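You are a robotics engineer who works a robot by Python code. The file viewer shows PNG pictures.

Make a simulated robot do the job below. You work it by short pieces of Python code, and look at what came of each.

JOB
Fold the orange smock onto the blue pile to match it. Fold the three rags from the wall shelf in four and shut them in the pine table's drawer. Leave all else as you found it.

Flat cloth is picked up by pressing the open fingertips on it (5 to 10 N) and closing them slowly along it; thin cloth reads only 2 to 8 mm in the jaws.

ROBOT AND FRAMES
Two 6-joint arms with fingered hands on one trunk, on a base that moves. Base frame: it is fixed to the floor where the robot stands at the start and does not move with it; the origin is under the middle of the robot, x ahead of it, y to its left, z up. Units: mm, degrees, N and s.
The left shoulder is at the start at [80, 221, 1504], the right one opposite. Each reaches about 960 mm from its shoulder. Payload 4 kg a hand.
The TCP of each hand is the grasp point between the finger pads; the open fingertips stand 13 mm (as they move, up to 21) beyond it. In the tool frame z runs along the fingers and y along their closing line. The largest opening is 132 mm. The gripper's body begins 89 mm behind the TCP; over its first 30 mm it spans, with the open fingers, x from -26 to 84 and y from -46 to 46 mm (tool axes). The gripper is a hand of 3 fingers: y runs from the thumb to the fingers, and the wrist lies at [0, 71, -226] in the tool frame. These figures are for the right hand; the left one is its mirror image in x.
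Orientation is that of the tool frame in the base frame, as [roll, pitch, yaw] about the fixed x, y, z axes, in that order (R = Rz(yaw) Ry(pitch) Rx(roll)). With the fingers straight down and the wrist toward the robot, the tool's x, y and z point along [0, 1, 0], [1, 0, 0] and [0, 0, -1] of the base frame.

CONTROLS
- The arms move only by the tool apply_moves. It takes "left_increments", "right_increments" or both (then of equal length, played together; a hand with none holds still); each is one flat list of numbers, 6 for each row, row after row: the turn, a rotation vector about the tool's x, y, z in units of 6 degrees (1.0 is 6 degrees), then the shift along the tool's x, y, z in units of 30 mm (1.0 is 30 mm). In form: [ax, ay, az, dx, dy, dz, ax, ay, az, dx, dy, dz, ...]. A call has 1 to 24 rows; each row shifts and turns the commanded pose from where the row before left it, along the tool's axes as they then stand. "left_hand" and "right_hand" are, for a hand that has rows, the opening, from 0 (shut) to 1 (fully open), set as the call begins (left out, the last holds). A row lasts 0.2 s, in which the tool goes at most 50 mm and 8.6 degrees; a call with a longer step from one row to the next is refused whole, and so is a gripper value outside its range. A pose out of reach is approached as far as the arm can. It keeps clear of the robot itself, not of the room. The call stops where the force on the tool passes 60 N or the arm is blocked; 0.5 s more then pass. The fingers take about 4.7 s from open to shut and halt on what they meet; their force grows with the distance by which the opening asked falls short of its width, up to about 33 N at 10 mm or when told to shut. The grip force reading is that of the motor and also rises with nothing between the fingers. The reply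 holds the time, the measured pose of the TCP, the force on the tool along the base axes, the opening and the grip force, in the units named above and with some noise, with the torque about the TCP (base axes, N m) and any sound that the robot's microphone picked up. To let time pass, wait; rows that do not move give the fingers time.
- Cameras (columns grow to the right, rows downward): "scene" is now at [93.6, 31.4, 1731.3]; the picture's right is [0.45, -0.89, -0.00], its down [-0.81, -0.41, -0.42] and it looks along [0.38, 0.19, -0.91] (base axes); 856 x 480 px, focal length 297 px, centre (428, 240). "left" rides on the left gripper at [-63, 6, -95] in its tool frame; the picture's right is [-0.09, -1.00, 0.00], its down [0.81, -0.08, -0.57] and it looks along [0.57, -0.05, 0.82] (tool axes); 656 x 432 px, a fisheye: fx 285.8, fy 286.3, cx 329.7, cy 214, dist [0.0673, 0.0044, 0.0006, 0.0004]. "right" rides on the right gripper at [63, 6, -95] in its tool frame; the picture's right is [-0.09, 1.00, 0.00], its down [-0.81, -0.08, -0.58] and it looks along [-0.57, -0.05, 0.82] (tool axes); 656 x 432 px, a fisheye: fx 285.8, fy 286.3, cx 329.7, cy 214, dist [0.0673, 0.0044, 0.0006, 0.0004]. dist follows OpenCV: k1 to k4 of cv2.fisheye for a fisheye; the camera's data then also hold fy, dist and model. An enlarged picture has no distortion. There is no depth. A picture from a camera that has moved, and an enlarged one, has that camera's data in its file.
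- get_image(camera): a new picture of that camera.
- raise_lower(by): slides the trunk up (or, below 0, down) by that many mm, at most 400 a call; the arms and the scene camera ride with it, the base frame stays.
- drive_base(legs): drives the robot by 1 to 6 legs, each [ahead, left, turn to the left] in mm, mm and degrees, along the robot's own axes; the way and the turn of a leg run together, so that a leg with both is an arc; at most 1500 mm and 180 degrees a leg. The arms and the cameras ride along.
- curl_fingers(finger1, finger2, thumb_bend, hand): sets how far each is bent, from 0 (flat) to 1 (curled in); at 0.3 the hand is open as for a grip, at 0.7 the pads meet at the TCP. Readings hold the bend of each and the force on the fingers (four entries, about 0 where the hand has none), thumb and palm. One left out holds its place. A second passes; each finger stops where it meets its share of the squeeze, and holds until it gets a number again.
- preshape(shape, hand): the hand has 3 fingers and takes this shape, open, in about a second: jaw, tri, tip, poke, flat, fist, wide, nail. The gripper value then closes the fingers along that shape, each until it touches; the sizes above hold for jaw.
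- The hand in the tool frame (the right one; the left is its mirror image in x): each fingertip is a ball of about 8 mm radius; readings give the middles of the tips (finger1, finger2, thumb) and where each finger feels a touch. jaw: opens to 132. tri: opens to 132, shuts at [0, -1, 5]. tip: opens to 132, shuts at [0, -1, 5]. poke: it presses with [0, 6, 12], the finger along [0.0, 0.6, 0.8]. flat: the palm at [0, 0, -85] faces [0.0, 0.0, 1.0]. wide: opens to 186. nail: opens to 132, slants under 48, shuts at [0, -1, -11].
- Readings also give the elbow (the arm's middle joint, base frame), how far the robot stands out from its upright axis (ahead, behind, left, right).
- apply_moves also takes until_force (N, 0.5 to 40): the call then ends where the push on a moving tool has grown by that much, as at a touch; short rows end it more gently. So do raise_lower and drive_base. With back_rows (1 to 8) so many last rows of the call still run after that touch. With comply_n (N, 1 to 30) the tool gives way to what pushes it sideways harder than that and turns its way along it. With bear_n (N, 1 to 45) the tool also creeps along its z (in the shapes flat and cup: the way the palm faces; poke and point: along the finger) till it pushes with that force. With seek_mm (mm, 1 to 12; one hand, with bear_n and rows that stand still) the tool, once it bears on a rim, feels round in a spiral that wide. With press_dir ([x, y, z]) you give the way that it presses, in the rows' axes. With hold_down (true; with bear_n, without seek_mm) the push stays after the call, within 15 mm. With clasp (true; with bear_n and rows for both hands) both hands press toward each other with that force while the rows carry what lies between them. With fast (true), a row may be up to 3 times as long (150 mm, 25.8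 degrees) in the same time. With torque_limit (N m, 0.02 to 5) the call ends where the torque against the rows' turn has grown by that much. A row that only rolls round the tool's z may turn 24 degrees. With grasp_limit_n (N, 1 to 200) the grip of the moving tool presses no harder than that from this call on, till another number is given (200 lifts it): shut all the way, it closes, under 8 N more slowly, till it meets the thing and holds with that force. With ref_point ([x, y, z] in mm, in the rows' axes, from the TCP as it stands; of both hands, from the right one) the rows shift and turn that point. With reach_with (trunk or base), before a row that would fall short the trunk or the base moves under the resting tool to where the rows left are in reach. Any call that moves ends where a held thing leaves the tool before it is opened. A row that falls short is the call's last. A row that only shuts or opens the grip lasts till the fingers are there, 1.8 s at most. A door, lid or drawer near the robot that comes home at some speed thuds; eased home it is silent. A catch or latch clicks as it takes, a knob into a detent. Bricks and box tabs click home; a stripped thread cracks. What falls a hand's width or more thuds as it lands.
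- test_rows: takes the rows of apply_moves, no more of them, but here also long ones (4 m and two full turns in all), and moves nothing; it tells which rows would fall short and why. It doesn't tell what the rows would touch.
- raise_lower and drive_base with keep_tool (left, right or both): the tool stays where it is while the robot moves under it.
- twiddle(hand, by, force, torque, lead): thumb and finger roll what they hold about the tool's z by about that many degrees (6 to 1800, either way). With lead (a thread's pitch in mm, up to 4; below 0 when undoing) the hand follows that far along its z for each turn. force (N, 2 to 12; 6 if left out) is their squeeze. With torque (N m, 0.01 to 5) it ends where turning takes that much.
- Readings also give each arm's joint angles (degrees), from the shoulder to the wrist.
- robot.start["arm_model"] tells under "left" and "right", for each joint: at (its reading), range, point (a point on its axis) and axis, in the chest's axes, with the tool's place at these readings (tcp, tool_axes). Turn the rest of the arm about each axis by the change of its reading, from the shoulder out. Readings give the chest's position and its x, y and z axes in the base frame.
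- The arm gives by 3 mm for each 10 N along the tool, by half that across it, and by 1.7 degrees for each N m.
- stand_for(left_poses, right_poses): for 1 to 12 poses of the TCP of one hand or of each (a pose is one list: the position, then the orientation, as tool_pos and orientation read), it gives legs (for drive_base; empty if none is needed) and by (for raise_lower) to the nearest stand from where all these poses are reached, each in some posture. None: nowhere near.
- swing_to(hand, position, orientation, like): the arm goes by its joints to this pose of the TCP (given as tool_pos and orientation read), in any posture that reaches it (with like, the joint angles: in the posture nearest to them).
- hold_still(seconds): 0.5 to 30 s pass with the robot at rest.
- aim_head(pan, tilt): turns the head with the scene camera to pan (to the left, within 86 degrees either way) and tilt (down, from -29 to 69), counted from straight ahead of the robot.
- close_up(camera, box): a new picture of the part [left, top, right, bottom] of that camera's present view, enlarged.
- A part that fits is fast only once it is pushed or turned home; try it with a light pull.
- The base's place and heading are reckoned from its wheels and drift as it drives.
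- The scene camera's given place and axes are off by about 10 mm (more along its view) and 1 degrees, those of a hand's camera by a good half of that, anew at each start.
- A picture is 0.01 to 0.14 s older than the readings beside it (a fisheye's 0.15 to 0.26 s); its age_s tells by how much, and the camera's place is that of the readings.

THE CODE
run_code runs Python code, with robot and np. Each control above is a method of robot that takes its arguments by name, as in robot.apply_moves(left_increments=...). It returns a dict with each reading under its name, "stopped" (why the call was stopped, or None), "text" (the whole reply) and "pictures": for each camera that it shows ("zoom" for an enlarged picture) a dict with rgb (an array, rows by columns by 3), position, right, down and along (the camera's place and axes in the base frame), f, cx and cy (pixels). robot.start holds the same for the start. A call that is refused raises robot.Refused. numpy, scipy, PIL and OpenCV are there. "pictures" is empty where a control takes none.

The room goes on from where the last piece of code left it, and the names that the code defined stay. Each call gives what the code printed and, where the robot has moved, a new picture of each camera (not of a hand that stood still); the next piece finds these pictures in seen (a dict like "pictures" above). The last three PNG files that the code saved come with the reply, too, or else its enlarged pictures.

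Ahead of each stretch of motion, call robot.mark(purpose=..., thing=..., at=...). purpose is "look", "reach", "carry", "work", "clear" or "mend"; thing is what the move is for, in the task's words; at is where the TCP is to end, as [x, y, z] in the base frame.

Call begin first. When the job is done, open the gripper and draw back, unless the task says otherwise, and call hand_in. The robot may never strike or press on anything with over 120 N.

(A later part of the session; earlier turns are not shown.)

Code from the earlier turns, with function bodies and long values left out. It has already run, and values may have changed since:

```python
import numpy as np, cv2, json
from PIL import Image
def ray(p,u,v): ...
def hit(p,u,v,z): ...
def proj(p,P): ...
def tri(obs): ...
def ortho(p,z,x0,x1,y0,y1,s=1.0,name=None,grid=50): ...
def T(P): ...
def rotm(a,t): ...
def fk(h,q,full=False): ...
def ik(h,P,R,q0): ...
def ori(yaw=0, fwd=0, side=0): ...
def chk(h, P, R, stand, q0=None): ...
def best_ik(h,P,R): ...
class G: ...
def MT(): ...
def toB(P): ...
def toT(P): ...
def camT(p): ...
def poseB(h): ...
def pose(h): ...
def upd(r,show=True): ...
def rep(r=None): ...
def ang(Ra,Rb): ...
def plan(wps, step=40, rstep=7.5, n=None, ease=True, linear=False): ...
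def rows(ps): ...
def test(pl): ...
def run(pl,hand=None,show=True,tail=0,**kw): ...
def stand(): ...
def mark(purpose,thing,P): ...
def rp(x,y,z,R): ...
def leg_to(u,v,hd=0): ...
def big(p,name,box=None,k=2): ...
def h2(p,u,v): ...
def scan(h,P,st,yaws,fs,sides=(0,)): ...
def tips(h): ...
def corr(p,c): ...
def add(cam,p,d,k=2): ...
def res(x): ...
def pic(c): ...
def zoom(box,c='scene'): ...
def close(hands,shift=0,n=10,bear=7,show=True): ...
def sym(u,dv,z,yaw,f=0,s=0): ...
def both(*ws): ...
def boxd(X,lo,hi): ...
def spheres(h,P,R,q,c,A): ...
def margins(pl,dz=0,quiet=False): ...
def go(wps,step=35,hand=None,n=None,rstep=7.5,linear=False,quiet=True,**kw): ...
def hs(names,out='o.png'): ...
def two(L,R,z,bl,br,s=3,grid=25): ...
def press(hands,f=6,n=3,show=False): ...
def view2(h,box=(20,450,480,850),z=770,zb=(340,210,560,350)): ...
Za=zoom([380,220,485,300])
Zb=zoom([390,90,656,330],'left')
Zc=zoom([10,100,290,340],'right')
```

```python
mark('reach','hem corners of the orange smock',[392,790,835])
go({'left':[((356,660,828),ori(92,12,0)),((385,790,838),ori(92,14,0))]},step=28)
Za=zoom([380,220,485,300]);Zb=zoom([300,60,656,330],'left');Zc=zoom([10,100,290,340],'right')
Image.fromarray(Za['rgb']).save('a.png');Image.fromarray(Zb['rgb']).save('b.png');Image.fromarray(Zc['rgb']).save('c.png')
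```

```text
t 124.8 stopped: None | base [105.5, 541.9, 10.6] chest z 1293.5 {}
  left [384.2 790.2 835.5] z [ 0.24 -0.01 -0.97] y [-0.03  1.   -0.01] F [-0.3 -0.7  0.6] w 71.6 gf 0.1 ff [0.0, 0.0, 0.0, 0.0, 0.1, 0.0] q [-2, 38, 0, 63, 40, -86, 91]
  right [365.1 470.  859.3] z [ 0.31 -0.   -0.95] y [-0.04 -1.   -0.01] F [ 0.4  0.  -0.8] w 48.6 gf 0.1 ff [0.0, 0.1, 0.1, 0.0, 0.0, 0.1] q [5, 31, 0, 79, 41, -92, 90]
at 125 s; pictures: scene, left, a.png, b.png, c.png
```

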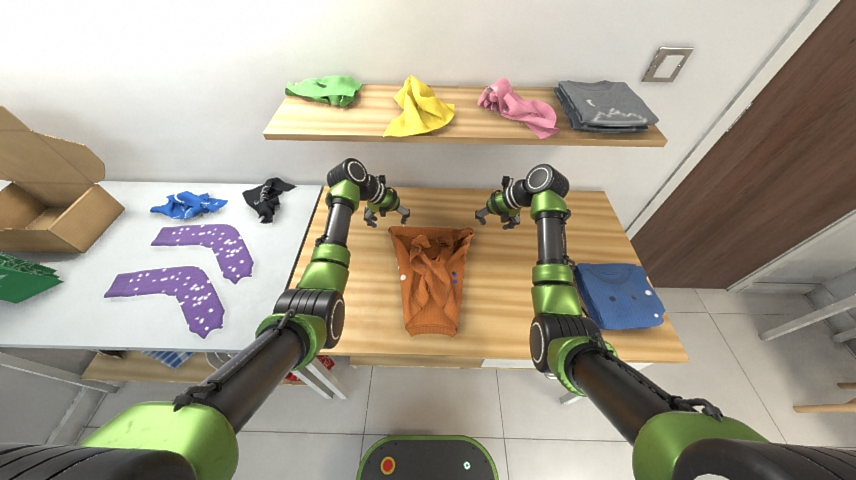

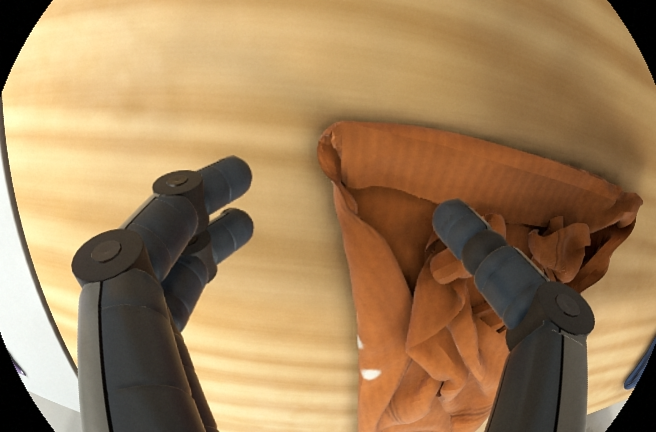

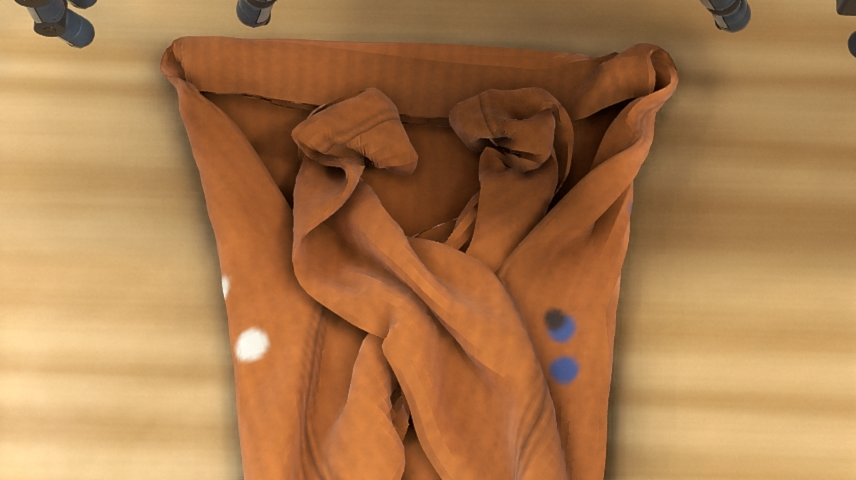

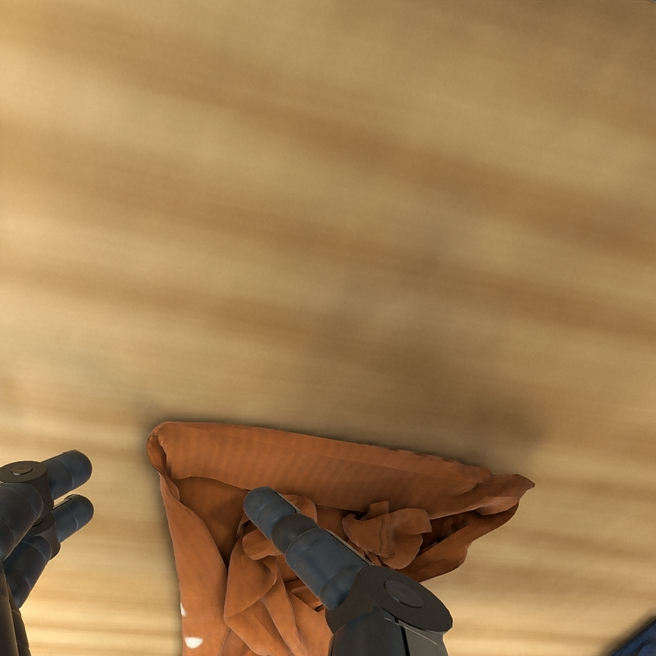

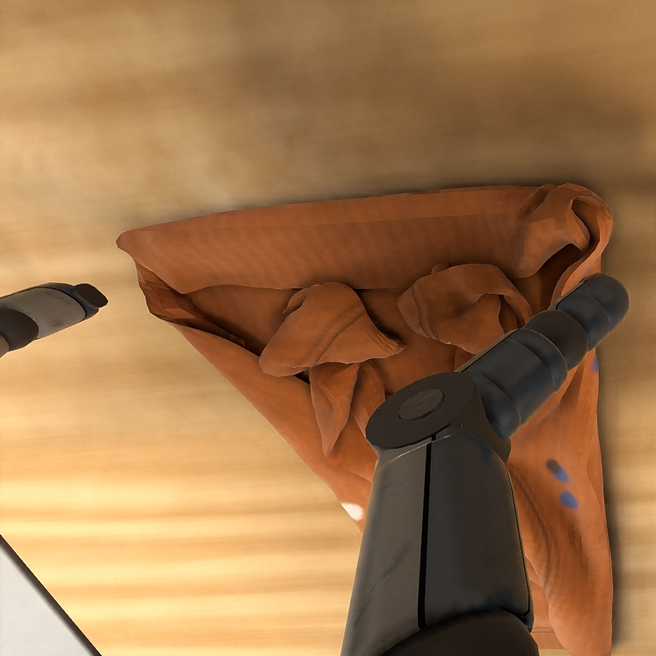

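```python
go({'left':[((398,785,790),ori(92,13,0))]},step=10,n=9,hand=0.2,quiet=False)
L=pic('left');ortho(L,770,320,460,700,860,5,'o.png',25);print(tips('left').round())
```

```text
left margins [29, 30, 31, 32, 33, 34, 35, 36, 36] end q [-3, 43, 48, 41, -78, 85] shelf 17 table 48 dq 2
arm-arm 155
t 127.1 stopped: None | base [105.5, 541.9, 10.6] chest z 1293.5 {}
  left [398.8 785.3 789.4] z [ 0.23  0.   -0.97] y [-0.03  1.   -0.01] F [-0.4 -0.1  0.7] w 25.6 gf 0.0 ff [0.0, 0.0, 0.0, 0.0, 0.1, 0.0] q [-3, 42, 0, 49, 40, -78, 85]
  right [365.2 470.  859.3] z [ 0.31 -0.   -0.95] y [-0.04 -1.   -0.01] F [ 0.3 -0.2 -1. ] w 48.6 gf 0.2 ff [0.1, 0.0, 0.0, 0.0, 0.0, 0.0] q [5, 31, 0, 79, 41, -92, 90]
[[411. 806. 787.]
 [387. 806. 782.]
 [400. 763. 786.]]
at 127 s; pictures: scene, left, o.png
```

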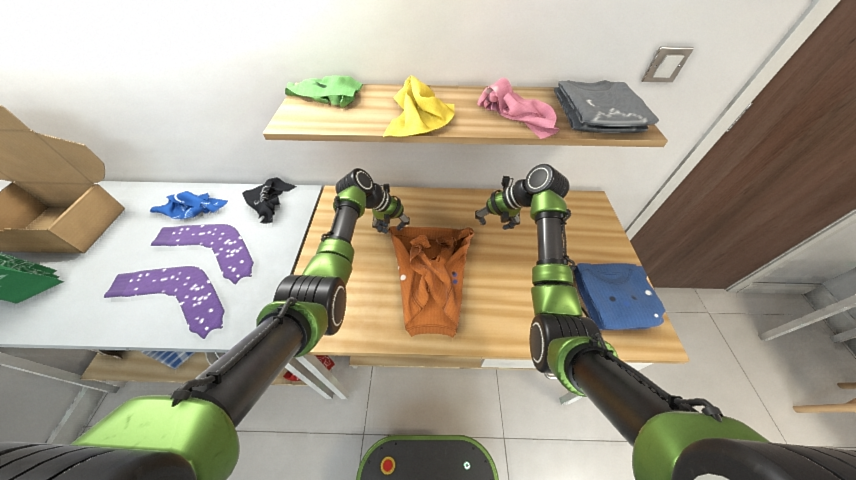

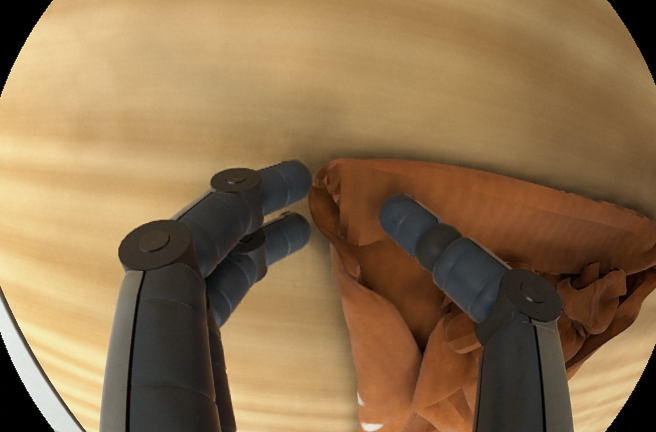

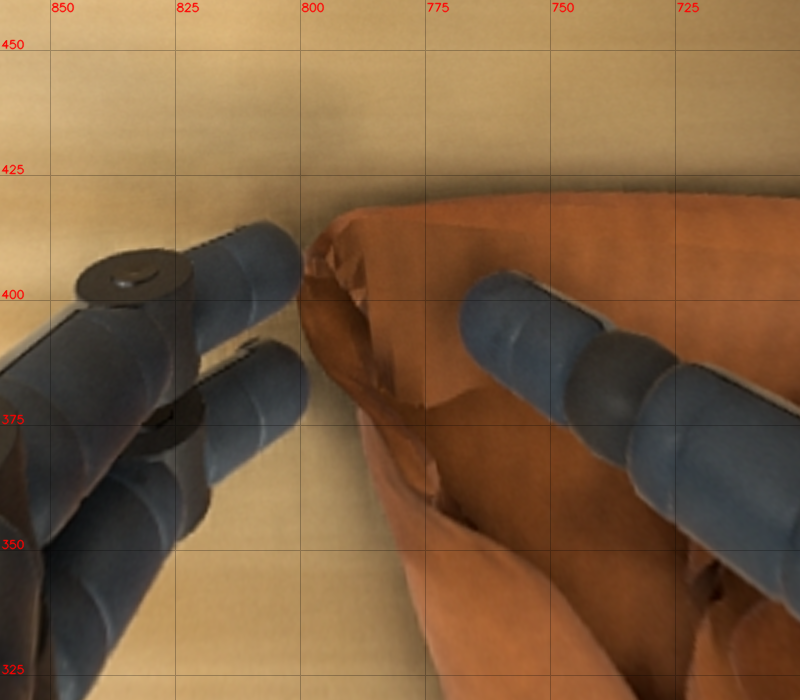

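```python
mark('work','left hem corner of the orange smock (fold in)',[396,708,797])
go({'left':[((398,785,780),ori(92,12,0))]},step=8,show=False)
press(['left'],f=6,show=True)
close(['left'],shift=6,n=8)
go({'left':[((397,762,810),ori(92,17,8)),((396,730,814),ori(92,20,20)),((395,703,798),ori(92,20,30))]},step=14,rstep=5,quiet=False)
view2('left',box=(200,460,520,850))
```

```text
t 129.3 stopped: None | base [105.5, 541.9, 10.6] chest z 1293.6 {}
  left [398.6 784.9 777.3] z [ 0.21  0.   -0.98] y [-0.03  1.   -0.01] F [-1.5  0.1  5.4] w 26.4 gf 0.0 ff [0.0, 2.7, 0.1, 0.0, 0.0, 0.1] q [-3, 44, 0, 44, 41, -77, 83]
  right [364.5 469.8 859.8] z [ 0.31 -0.   -0.95] y [-0.04 -1.   -0.01] F [ 0.1 -0.3 -1.3] w 48.6 gf 0.1 ff [0.0, 0.1, 0.1, 0.0, 0.1, 0.0] q [5, 31, 0, 79, 41, -92, 90]
t 131.6 stopped: None | base [105.5, 541.9, 10.6] chest z 1293.5 {}
  left [399.3 779.2 777.6] z [ 0.21  0.   -0.98] y [-0.03  1.   -0.01] F [-0.3  1.2  5.2] w 0.0 gf 32.9 ff [0.0, 2.5, 0.1, 0.0, 0.1, 0.0] q [-4, 44, 0, 44, 41, -76, 84]
  right [364.9 469.8 859.7] z [ 0.31 -0.   -0.95] y [-0.04 -1.   -0.01] F [ 0.3 -0.8 -1. ] w 48.6 gf 0.1 ff [0.0, 0.0, 0.0, 0.1, 0.1, 0.0] q [5, 32, 0, 79, 41, -92, 90]
left margins [38, 37, 36, 37, 37, 38, 39, 41, 43, 42] end q [-21, 45, 45, 6, -70, 99] shelf 32 table 19 dq 5
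arm-arm 45
t 134.2 stopped: None | base [105.5, 541.9, 10.6] chest z 1293.5 {}
  left [395.2 702.7 796.7] z [ 0.34  0.47 -0.82] y [-0.03  0.87  0.49] F [ 0.  -1.   0.6] w 0.0 gf 15.0 ff [0.0, 0.0, 0.1, 0.1, 0.1, 0.0] q [-21, 45, 0, 46, 6, -71, 99]
  right [365.1 469.3 859.4] z [ 0.31  0.   -0.95] y [-0.04 -1.   -0.01] F [ 0.2 -0.6 -0.9] w 48.6 gf 0.1 ff [0.1, 0.0, 0.0, 0.0, 0.0, 0.0] q [5, 31, 0, 79, 41, -92, 90]
at 134 s; pictures: scene, left, o.png
```

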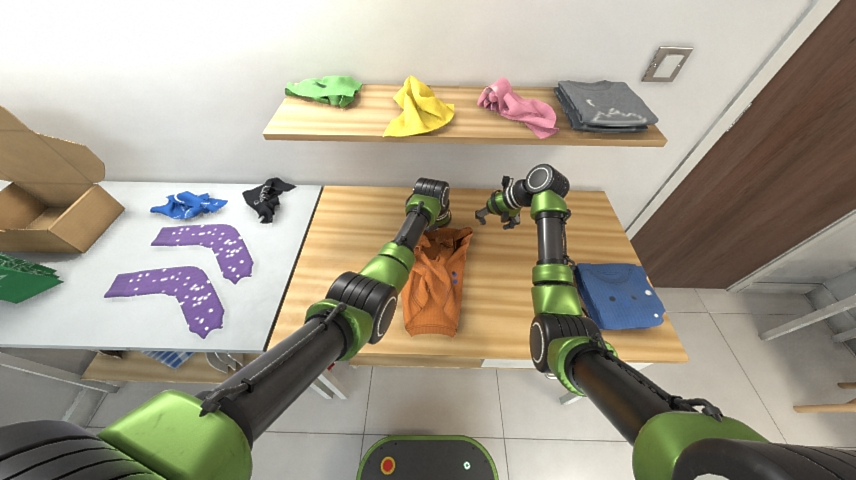

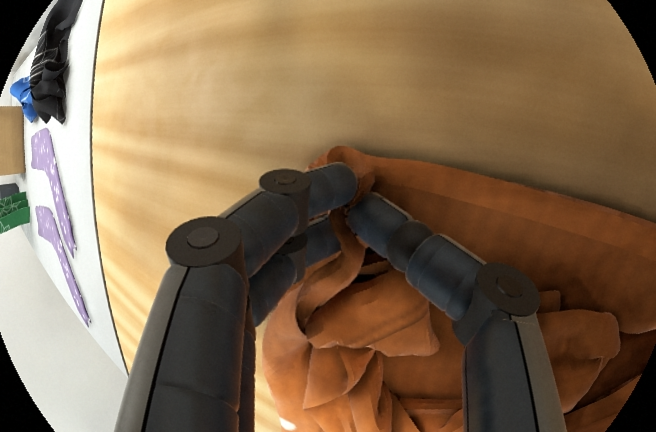

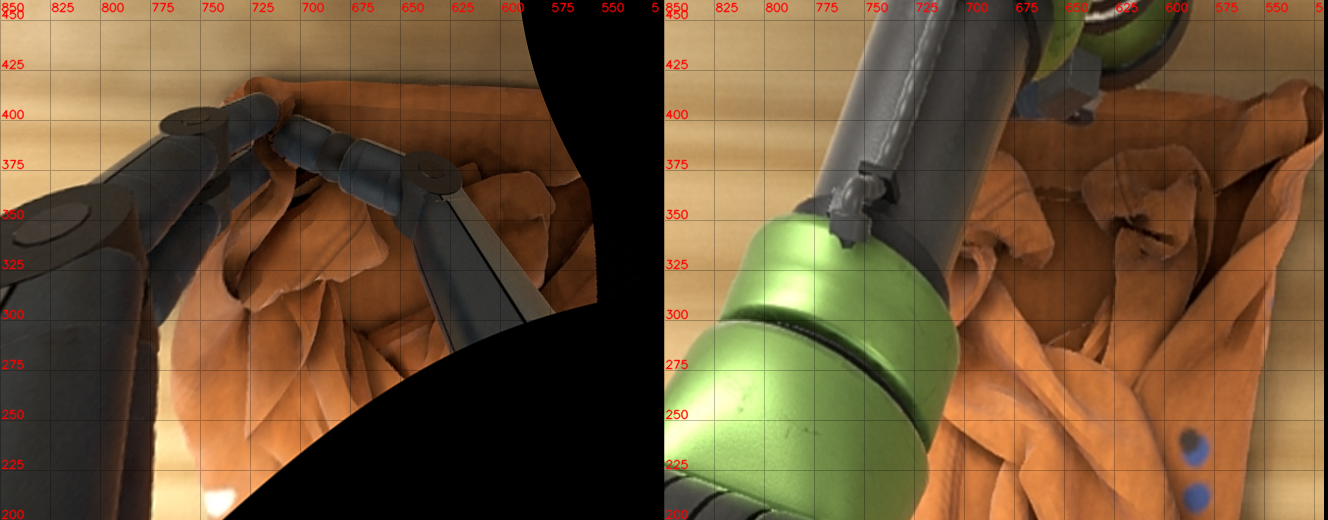

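```python
go({'left':[((395,697,791),ori(92,20,30))]},n=2,show=False)
mark('clear','left hem corner of the orange smock',[120,790,860])
go({'left':[((395,697,794),ori(92,20,26))]},n=4,hand=0.2,show=False)
go({'left':[((392,690,835),ori(94,20,20)),((280,760,880),ori(110,12,5)),((130,800,860),ori(130,0,0))],'right':[((366,471,858),ori(-92,18,0)),((380,490,842),ori(-92,16,0)),((396,526,812),ori(-92,13,0))]},step=32,hand={'left':0.25,'right':0.24},quiet=False)
view2('right',box=(200,460,460,850));print(tips('right').round())
```

```text
left margins [43, 39, 36, 32, 29, 26, 25, 23, 22, 20, 20, 20, 20] end q [-4, 4, 121, 28, -94, 143] shelf 21 table 37 dq 9
right margins [23, 23, 23, 24, 24, 25, 26, 27, 28, 29, 30, 32, 32] end q [-1, 40, 57, 40, -82, 89] shelf 20 table 70 dq 2
arm-arm 50
t 139.8 stopped: None | base [105.5, 541.9, 10.6] chest z 1293.5 {}
  left [129.1 799.9 859.2] z [ 0.  0. -1.] y [-0.65  0.76  0.  ] F [0.8 0.4 0.1] w 31.2 gf 0.1 ff [0.0, 0.0, 0.0, 0.0, 0.0, 0.0] q [-5, 3, 0, 122, 28, -94, 143]
  right [395.8 526.5 812.7] z [ 0.23  0.   -0.97] y [-0.03 -1.   -0.01] F [ 0.4 -0.7 -0.7] w 31.5 gf 0.0 ff [0.1, 0.0, 0.0, 0.0, 0.0, 0.0] q [-1, 40, 0, 57, 40, -83, 89]
[[408. 502. 811.]
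 [385. 504. 805.]
 [397. 551. 809.]]
at 140 s; pictures: scene, right, left, o.png
```

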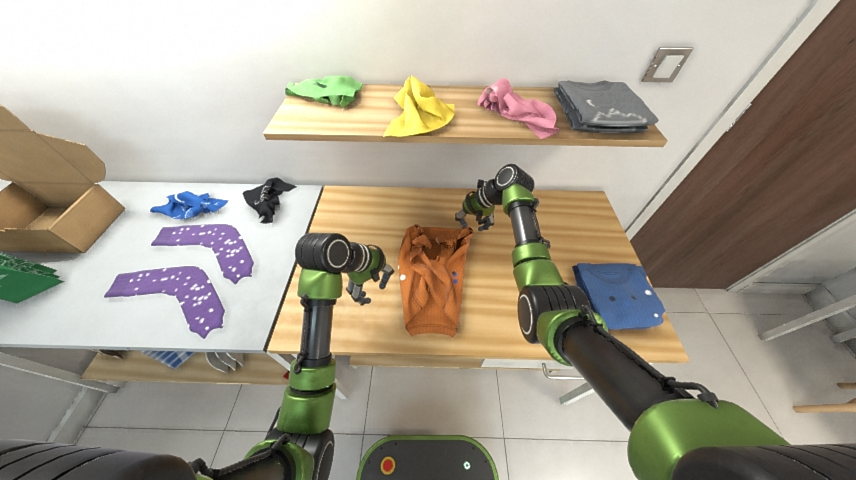

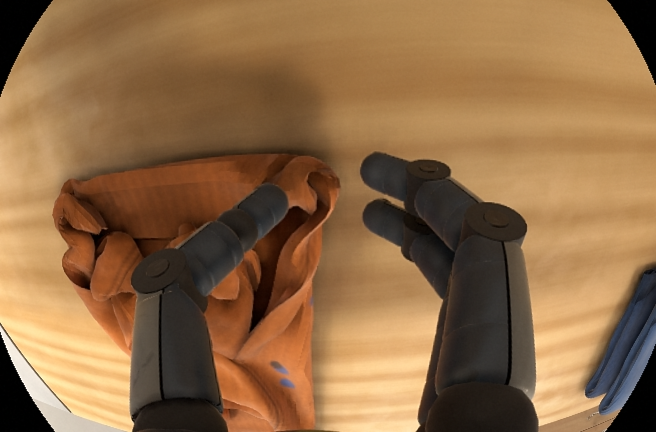

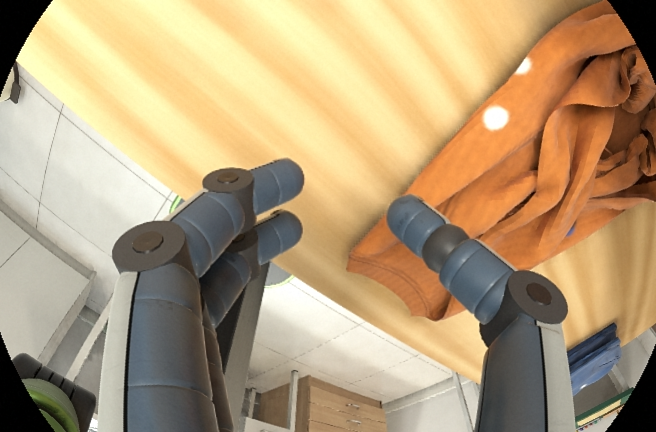

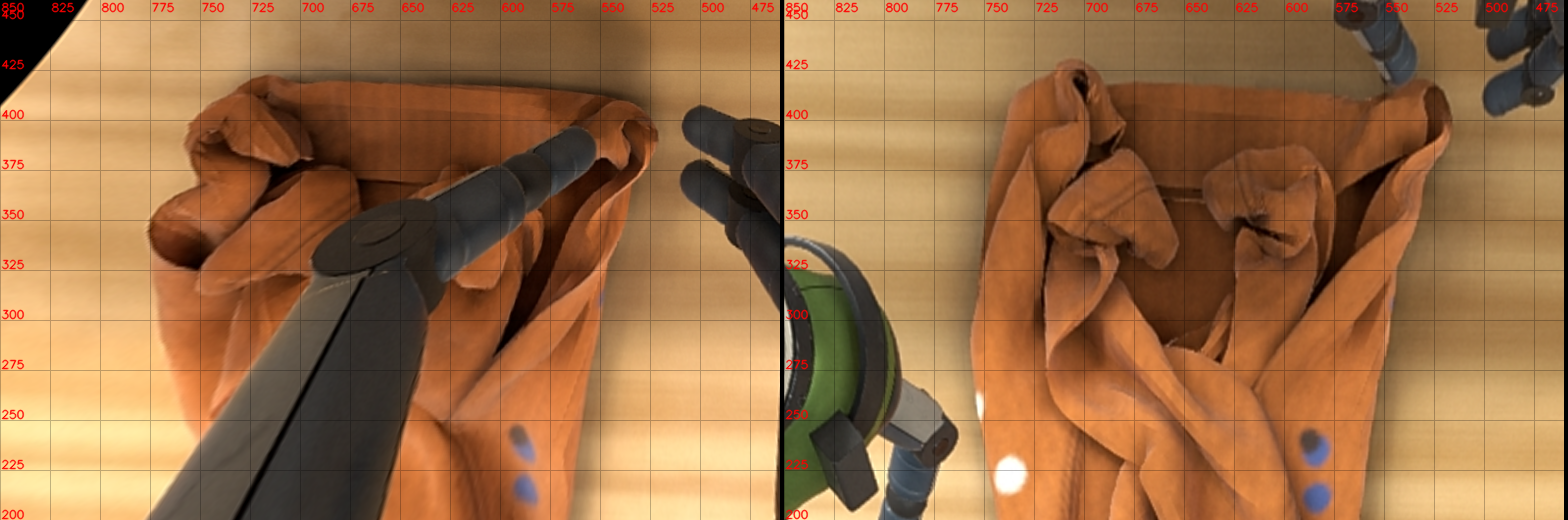

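```python
mark('work','right hem corner of the orange smock (fold in)',[390,606,792])
go({'right':[((391,531,780),ori(-92,12,0))]},step=12,show=False)
press(['right'],f=6,show=False)
close(['right'],shift=6,n=9)
go({'right':[((391,552,810),ori(-92,17,-8)),((391,582,814),ori(-92,20,-20)),((391,610,792),ori(-92,20,-30))]},step=14,rstep=5,quiet=False)
view2('right',box=(200,460,460,850))
```

```text
t 144.6 stopped: None | base [105.6, 541.9, 10.6] chest z 1293.5 {}
  left [128.8 800.2 859.7] z [ 0.  0. -1.] y [-0.65  0.76  0.  ] F [0.4 0.1 0.4] w 31.2 gf 0.0 ff [0.1, 0.0, 0.0, 0.0, 0.1, 0.0] q [-5, 4, 0, 122, 28, -94, 143]
  right [392.6 537.8 776.5] z [ 0.21  0.   -0.98] y [-0.03 -1.   -0.01] F [-0.6 -0.2  3.9] w 4.2 gf 32.9 ff [0.1, 0.0, 0.1, 0.0, 0.1, 0.0] q [-2, 40, 0, 50, 40, -78, 86]
right margins [36, 35, 35, 35, 36, 37, 38, 40, 42, 43] end q [-20, 43, 48, 5, -71, 100] shelf 35 table 13 dq 5
arm-arm 105
t 147.1 stopped: None | base [105.5, 541.9, 10.6] chest z 1293.5 {}
  left [128.8 800.2 859.5] z [ 0.  0. -1.] y [-0.64  0.76  0.  ] F [0.4 0.4 0.7] w 31.2 gf 0.1 ff [0.0, 0.0, 0.1, 0.0, 0.0, 0.0] q [-5, 3, 0, 122, 28, -94, 143]
  right [391.  609.5 789.9] z [ 0.33 -0.48 -0.81] y [-0.04 -0.87  0.49] F [-0.4 -2.1  0. ] w 3.4 gf 14.8 ff [0.0, 0.0, 0.0, 0.0, 0.0, 0.0] q [-20, 42, 0, 49, 5, -71, 101]
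at 147 s; pictures: scene, right, o.png
```

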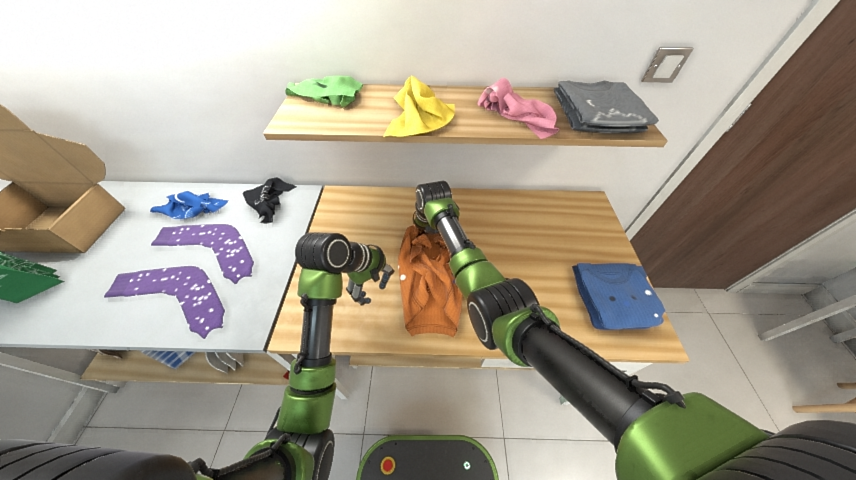

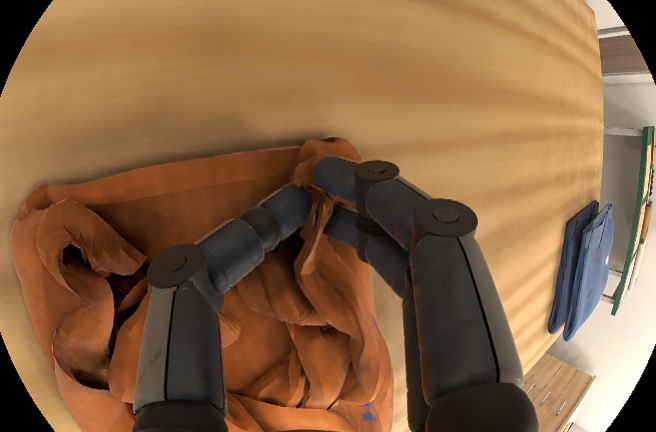

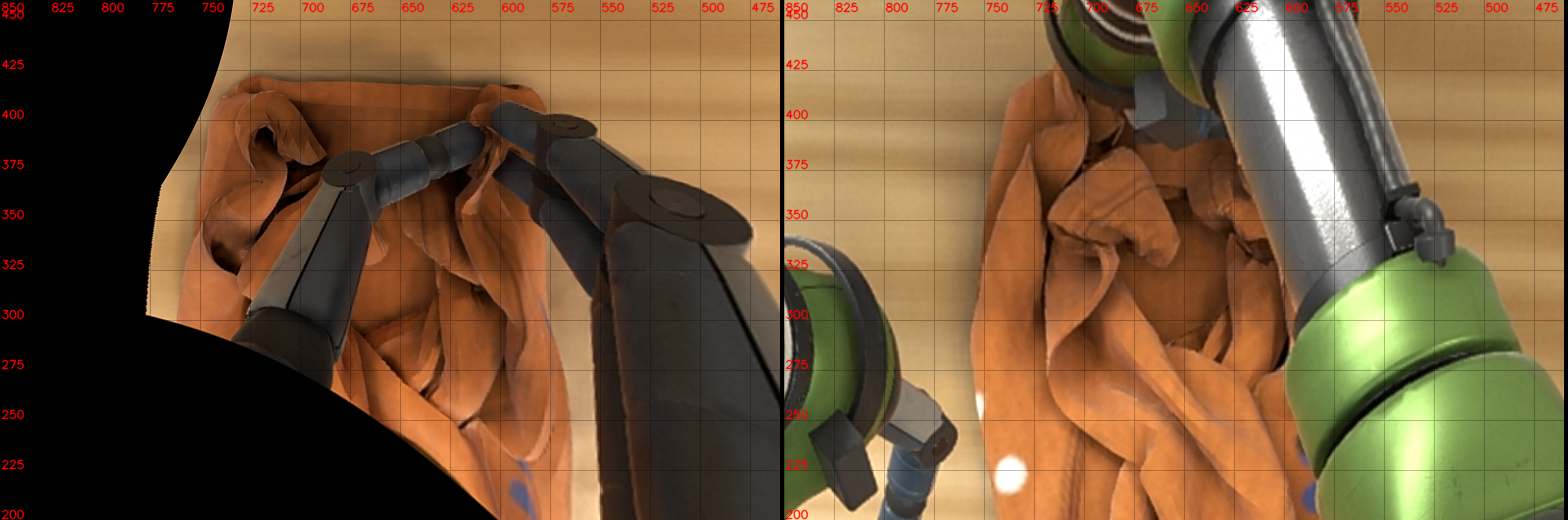

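```python
mark('clear','right hem corner of the orange smock',[130,500,860])
go({'right':[((391,608,793),ori(-92,20,-26))]},n=4,hand=0.22,show=False)
go({'right':[((388,612,835),ori(-94,20,-20)),((280,545,880),ori(-110,12,-5)),((130,505,860),ori(-130,0,0))]},step=32,hand=0.25)
Z=zoom([370,215,500,345]);ortho(Z,772,20,450,500,800,2.4,'o.png',25);
```

```text
t 151.5 stopped: None | base [105.5, 541.9, 10.6] chest z 1293.5 {}
  left [129.  799.8 859.5] z [ 0.  0. -1.] y [-0.64  0.76  0.  ] F [0.7 0.3 0.3] w 31.2 gf 0.1 ff [0.0, 0.0, 0.1, 0.0, 0.0, 0.0] q [-5, 4, 0, 121, 28, -94, 143]
  right [129.1 505.1 859.7] z [-0.    0.01 -1.  ] y [-0.64 -0.76 -0.01] F [-0.  -1.4  0.2] w 34.8 gf 0.1 ff [0.0, 0.0, 0.0, 0.0, 0.0, 0.0] q [-2, 2, 0, 123, 29, -95, 143]
at 152 s; pictures: scene, right, o.png
```

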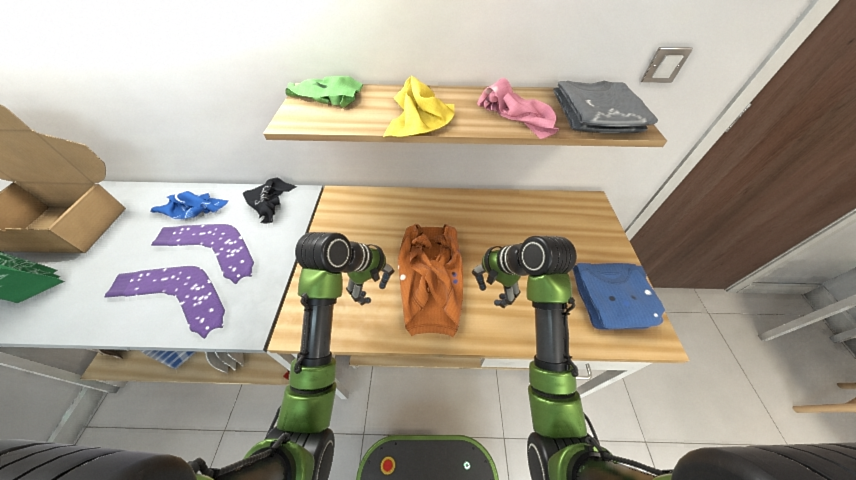

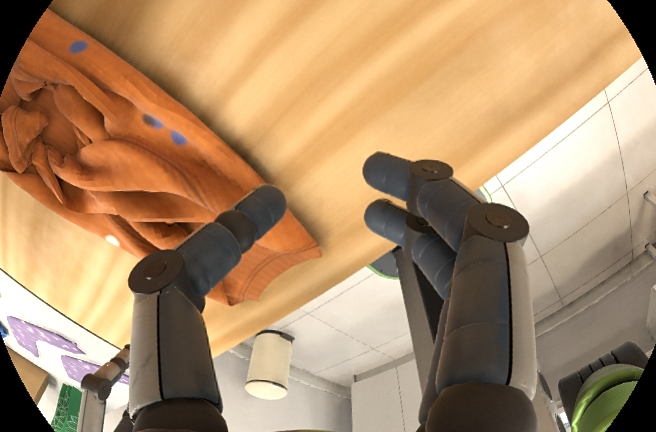

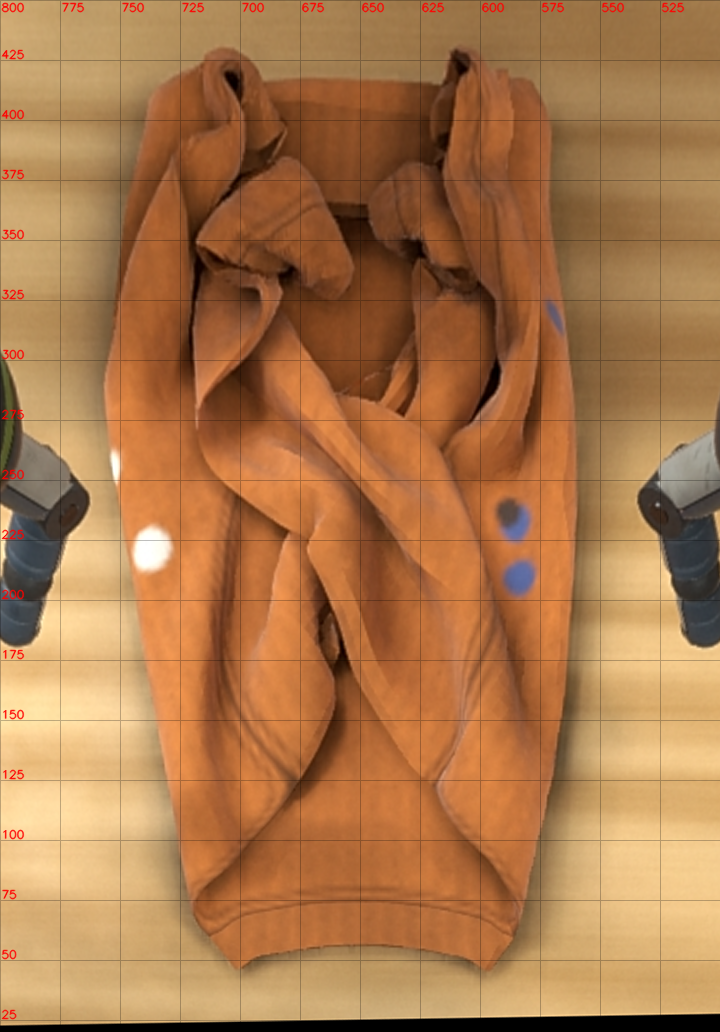

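```python
VC=651
def chain(*legs):
    # dry run of several legs in a row
    out={h:[] for h in legs[0]}
    for l in legs:
        for h in l: out[h]+=l[h]
    return out
A=both(sym(66,58,800,150,0,-6),sym(66,58,778,150,0,-6))
B=both(sym(20,58,800,148,5,-8),sym(-40,58,815,146,10,-10),sym(-10,58,885,145,12,-12),sym(140,58,935,148,8,-10),sym(270,58,880,150,0,-8),sym(328,58,805,150,-5,-6))
pl=plan(chain(A,B),step=25);print(margins(pl))
```

```text
left margins [22, 20, 14, 8, 3, 0, 0, 0, 0, -2, -5, -6, -4, -3, -1, -1, 0, 0, 0, 0, 0, 0, 1, 2, 3, 3, 4, 6, 7, 9, 10, 11] end q [-12, 33, 68, 20, -67, 161] shelf 60 table 34 dq 7
right margins [21, 20, 14, 8, 3, 0, 0, 0, 0, -2, -6, -7, -5, -3, -1, -1, 0, 0, 0, 0, 0, 0, 1, 2, 2, 3, 4, 5, 7, 8, 10, 10] end q [-9, 31, 71, 19, -68, 161] shelf 60 table 34 dq 6
arm-arm 17
False
at 152 s; pictures: none, as the robot has not moved
```

```python
for dz in (100,160):
  for yw in (140,145):
    A=both(sym(66,58,800,yw,-4,-6),sym(66,58,778,yw,-4,-6))
    B=both(sym(20,58,800,yw,0,-8),sym(-30,58,815,yw,3,-10),sym(0,58,885,yw,8,-12),sym(150,58,935,yw,5,-10),sym(280,58,880,yw,0,-8),sym(338,58,805,yw,-5,-7))
    pl=plan(chain(A,B),step=25);print(dz,yw,margins(pl,dz=dz))
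```

```text
left margins [34, 29, 24, 20, 17, 16, 18, 17, 16, 14, 13, 13, 13, 13, 13, 13, 13, 13, 13, 14, 14, 15, 17, 18, 20, 22, 24, 26, 29, 32, 34] end q [-10, 38, 42, 34, -52, 137] shelf 49 table 36 dq 16
right margins [34, 29, 24, 20, 18, 17, 18, 18, 16, 15, 13, 13, 13, 13, 13, 13, 13, 13, 13, 14, 14, 15, 17, 18, 20, 21, 23, 25, 28, 31, 33] end q [-7, 36, 46, 33, -54, 138] shelf 49 table 36 dq 16
arm-arm 0
100 140 True
left margins [34, 28, 22, 16, 12, 10, 11, 10, 9, 6, 5, 4, 4, 5, 5, 6, 6, 7, 7, 8, 9, 10, 11, 13, 14, 16, 18, 20, 23, 25, 27] end q [-11, 38, 43, 30, -50, 144] shelf 51 table 37 dq 16
right margins [34, 28, 22, 17, 12, 10, 11, 10, 9, 6, 4, 4, 4, 5, 5, 6, 6, 7, 8, 8, 9, 10, 11, 12, 14, 16, 17, 19, 22, 25, 26] end q [-8, 35, 48, 29, -52, 145] shelf 51 table 37 dq 16
arm-arm 9
100 145 True
left margins [39, 34, 29, 25, 22, 21, 23, 23, 21, 20, 19, 18, 18, 18, 18, 18, 18, 18, 18, 18, 19, 20, 21, 23, 25, 27, 29, 33, 38, 16, -99] end q [-10, 46, 18, 42, -38, 125] shelf 49 table 36 dq 25
right margins [39, 34, 29, 25, 22, 21, 24, 23, 22, 20, 19, 19, 18, 18, 18, 18, 18, 18, 18, 19, 19, 20, 21, 23, 25, 27, 29, 32, 36, 28, 10] end q [-7, 48, 12, 47, -36, 118] shelf 49 table 36 dq 25
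arm-arm 0
160 140 False
left margins [38, 33, 26, 20, 16, 14, 16, 15, 13, 11, 9, 8, 8, 9, 9, 10, 10, 11, 11, 12, 13, 14, 15, 17, 19, 21, 23, 26, 30, 22, -99] end q [-11, 46, 17, 40, -35, 130] shelf 51 table 37 dq 25
right margins [39, 33, 26, 21, 16, 14, 16, 15, 13, 11, 9, 8, 8, 9, 9, 10, 11, 11, 12, 12, 13, 14, 15, 17, 18, 20, 22, 25, 29, 31, 17] end q [-8, 44, 20, 40, -36, 130] shelf 51 table 37 dq 25
arm-arm 9
160 145 False
at 152 s; pictures: none, as the robot has not moved
```

```python
mark('reach','collar of the orange smock',[66,711,790])
upd(robot.raise_lower(by=105,keep_tool='both'),False)
go(both(sym(80,72,825,142,-3,-6),sym(67,59,790,144,-5,-7)),step=24,hand=0.21,quiet=False)
L,R=pic('left'),pic('right');two(L,R,766,(0,160,640,790),(0,160,520,670),s=4);print(tips('left').round(),tips('right').round())
```

```text
left margins [35, 30, 25, 21, 17, 14, 13, 13] end q [-18, -9, 103, 22, -60, 158] shelf 222 table 49 dq 4
right margins [35, 31, 26, 21, 17, 14, 13, 13] end q [-15, -10, 105, 22, -60, 158] shelf 221 table 49 dq 4
arm-arm 10
t 155.9 stopped: None | base [105.5, 541.9, 10.6] chest z 1398.9 {}
  left [ 67.3 710.3 791.2] z [-0.09 -0.13 -0.99] y [-0.81  0.59 -0.01] F [0.2 0.8 0.5] w 26.8 gf 0.0 ff [0.0, 0.0, 0.0, 0.1, 0.1, 0.0] q [-18, -9, 0, 104, 22, -60, 159]
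  right [ 67.2 592.9 789.9] z [-0.09  0.12 -0.99] y [-0.81 -0.59 -0.  ] F [-0.4 -0.6  0.5] w 27.4 gf 0.0 ff [0.1, 0.1, 0.0, 0.0, 0.0, 0.0] q [-16, -10, 0, 105, 22, -60, 159]
[[ 56. 733. 784.]
 [ 42. 713. 788.]
 [ 85. 697. 786.]] [[ 57. 572. 783.]
 [ 42. 590. 787.]
 [ 86. 607. 786.]]
at 156 s; pictures: scene, right, left, o.png
```

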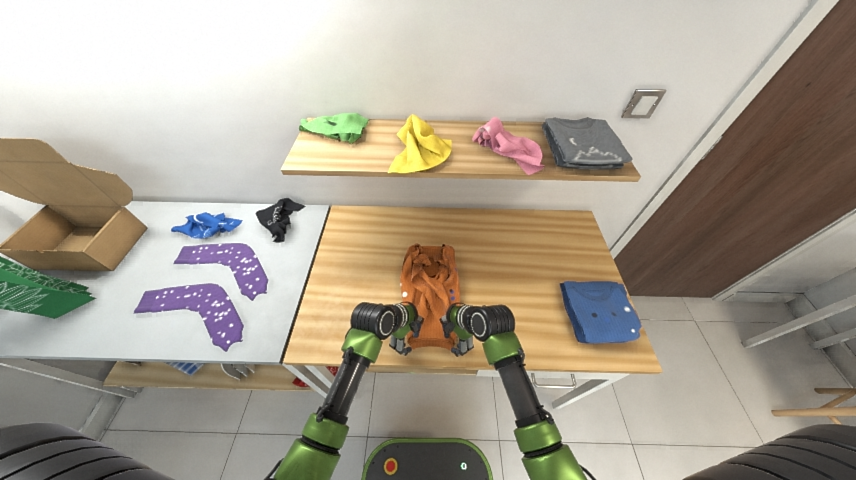

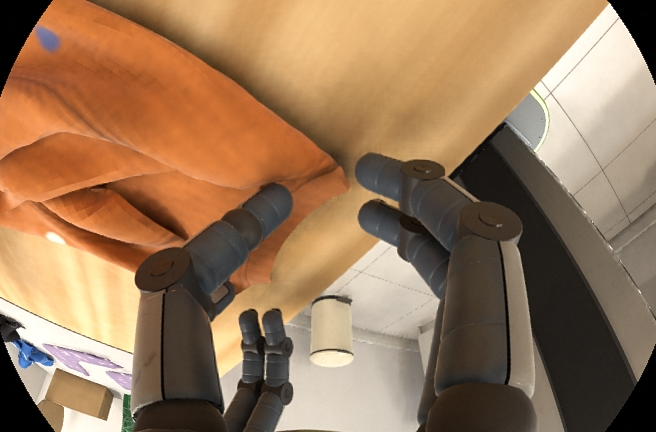

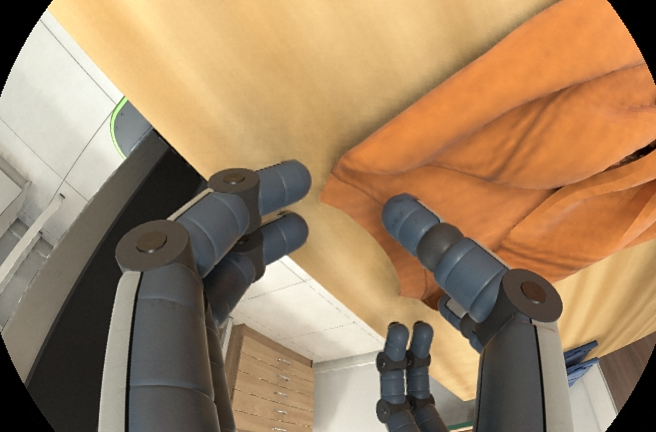

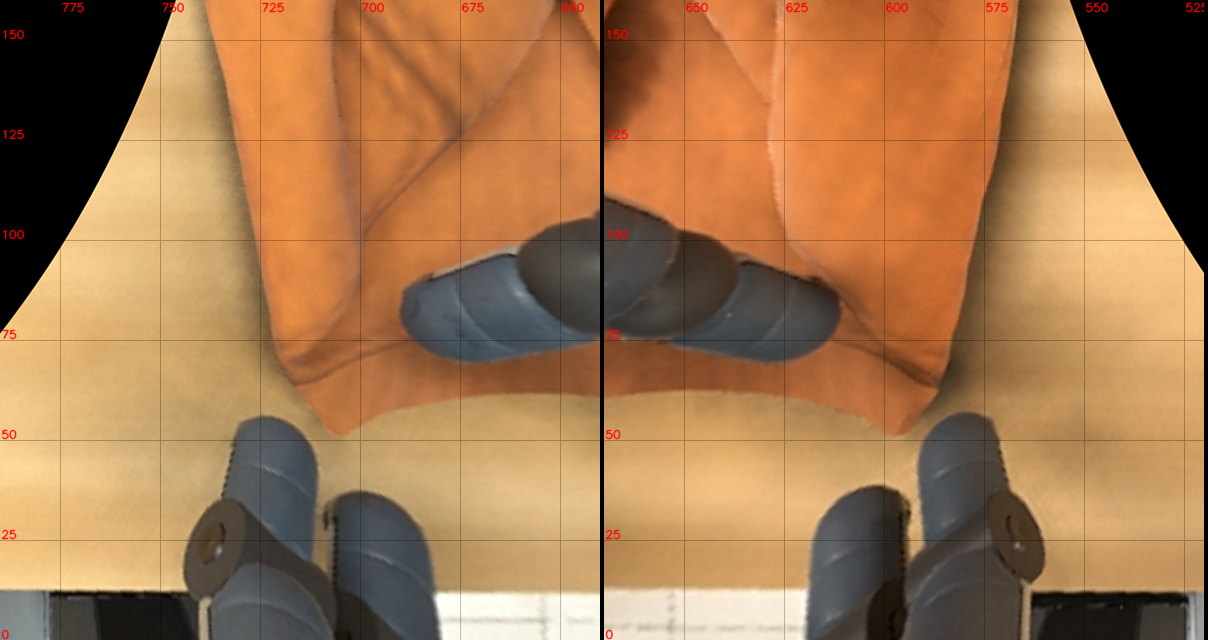

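```python
mark('work','collar of the orange smock (pinch)',[73,708,777])
go(both(sym(73,57,780,144,-5,-7)),step=8,show=False)
press(['left','right'],f=6)
close(['left','right'],shift=3,n=9)
mark('work','orange smock (fold in half)',[338,708,810])
go(both(sym(30,57,800,144,0,-8),sym(-28,57,818,143,3,-10)),step=20,quiet=False);
zoom([370,240,500,380]);
```

```text
arm-arm 6
t 163.1 stopped: None | base [105.5, 541.9, 10.6] chest z 1399.0 {}
  left [ 73.8 705.4 774.8] z [-0.08 -0.12 -0.99] y [-0.8   0.59 -0.  ] F [-2.7  1.4  8.6] w 0.0 gf 33.4 ff [8.2, 0.0, 0.0, 0.0, 0.0, 0.1] q [-19, -7, 0, 100, 22, -57, 158]
  right [ 74.9 596.2 775.4] z [-0.08  0.12 -0.99] y [-0.81 -0.59 -0.01] F [-2.6 -1.1  5.7] w 0.0 gf 32.9 ff [7.9, 0.0, 0.0, 0.0, 0.0, 0.1] q [-16, -9, 0, 101, 22, -57, 158]
left margins [13, 13, 12, 11, 10, 10, 9, 8] end q [-26, -27, 120, 19, -48, 163] shelf 303 table 37 dq 3
right margins [14, 13, 12, 11, 10, 10, 9, 8] end q [-23, -29, 121, 19, -47, 163] shelf 304 table 37 dq 3
arm-arm 2
t 165.8 stopped: None | base [105.5, 541.9, 10.6] chest z 1398.9 {}
  left [-27.1 707.5 814.7] z [ 0.05 -0.17 -0.98] y [-0.8   0.59 -0.14] F [0.4 0.7 0.2] w 0.0 gf 14.8 ff [0.0, 0.0, 0.0, 0.0, 0.0, 0.0] q [-26, -27, 0, 120, 18, -47, 164]
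  right [-27.6 594.2 814.8] z [ 0.05  0.17 -0.98] y [-0.8  -0.59 -0.14] F [ 0.8 -0.4 -0.8] w 0.0 gf 14.7 ff [0.0, 0.0, 0.0, 0.0, 0.1, 0.0] q [-24, -29, 0, 121, 18, -47, 163]
at 166 s; pictures: scene, right, left, 179_zoom.png
```

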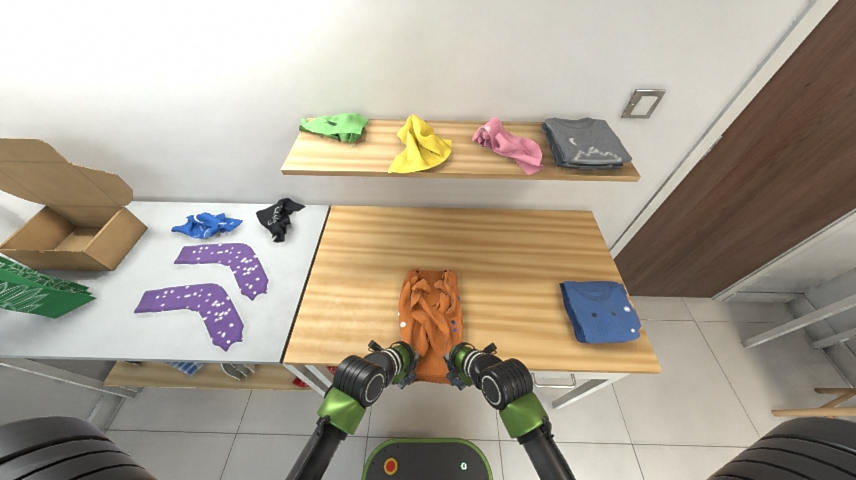

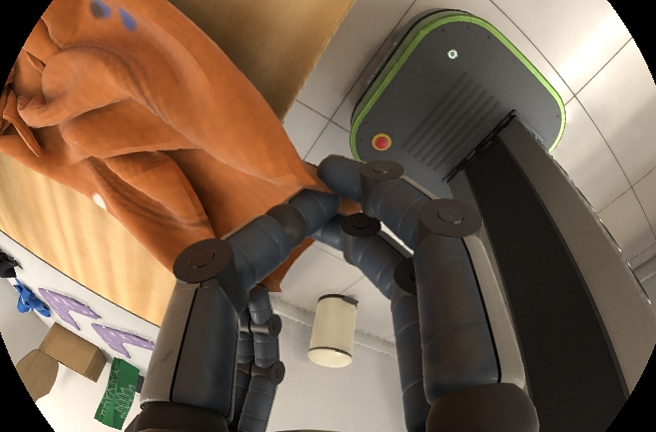

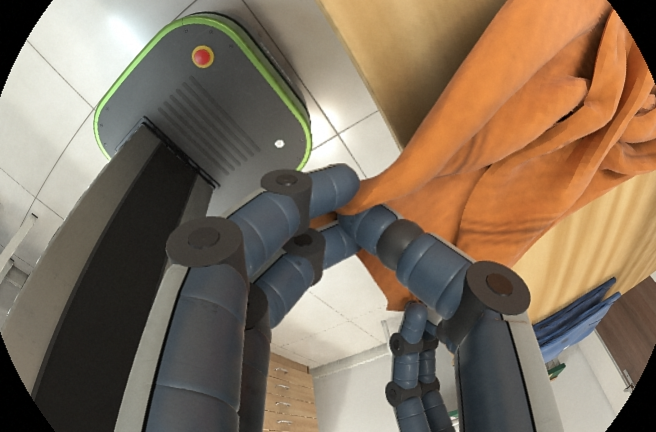

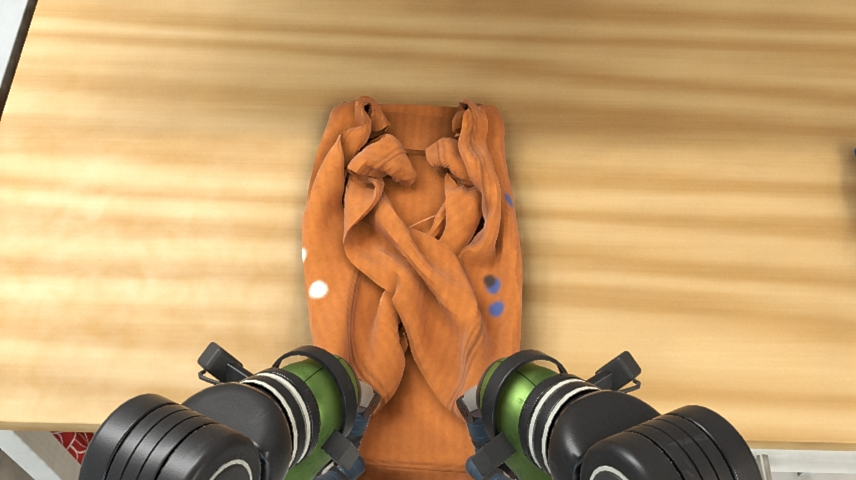

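```python
Z=zoom([370,240,500,380]);uh=hit(Z,415,105,768)[0];print('hem',hit(Z,415,105,768),hit(Z,330,115,770),hit(Z,503,115,770))
ue=uh+4
go(both(sym(5,58,885,142,8,-12),sym(150,58,930,143,5,-10),sym(ue-60,58,880,143,0,-8),sym(ue,58,818,144,-5,-7)),step=22,quiet=False)
Z=zoom([370,230,500,370]);ortho(Z,795,60,420,500,800,2.4,'o.png',25);
```

```text
hem [313.87798539 653.5698912  768.        ] [299.6869278  737.17056213 770.        ] [302.38495966 566.81002606 770.        ]
left margins [8, 9, 9, 10, 10, 10, 10, 10, 11, 11, 11, 12, 13, 14, 15, 16, 18, 19, 21, 22, 24, 25] end q [-11, 33, 53, 29, -55, 146] shelf 58 table 77 dq 8
right margins [8, 8, 9, 10, 11, 11, 11, 11, 11, 11, 11, 12, 13, 14, 15, 16, 18, 19, 20, 22, 24, 25] end q [-8, 30, 57, 28, -56, 147] shelf 58 table 77 dq 7
arm-arm 8
t 170.7 stopped: None | base [105.5, 541.9, 10.6] chest z 1398.9 {}
  left [317.7 709.9 818.3] z [-0.09 -0.13 -0.99] y [-0.81  0.59 -0.  ] F [0.2 0.8 0.5] w 0.0 gf 14.9 ff [0.1, 0.0, 0.0, 0.0, 0.1, 0.1] q [-11, 31, 0, 56, 28, -56, 147]
  right [318.4 593.4 818.7] z [-0.08  0.13 -0.99] y [-0.8  -0.59 -0.01] F [-0.4 -0.6  0.7] w 0.0 gf 14.6 ff [0.1, 0.0, 0.0, 0.0, 0.0, 0.0] q [-8, 29, 0, 59, 28, -57, 147]
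at 171 s; pictures: scene, right, left, o.png
```

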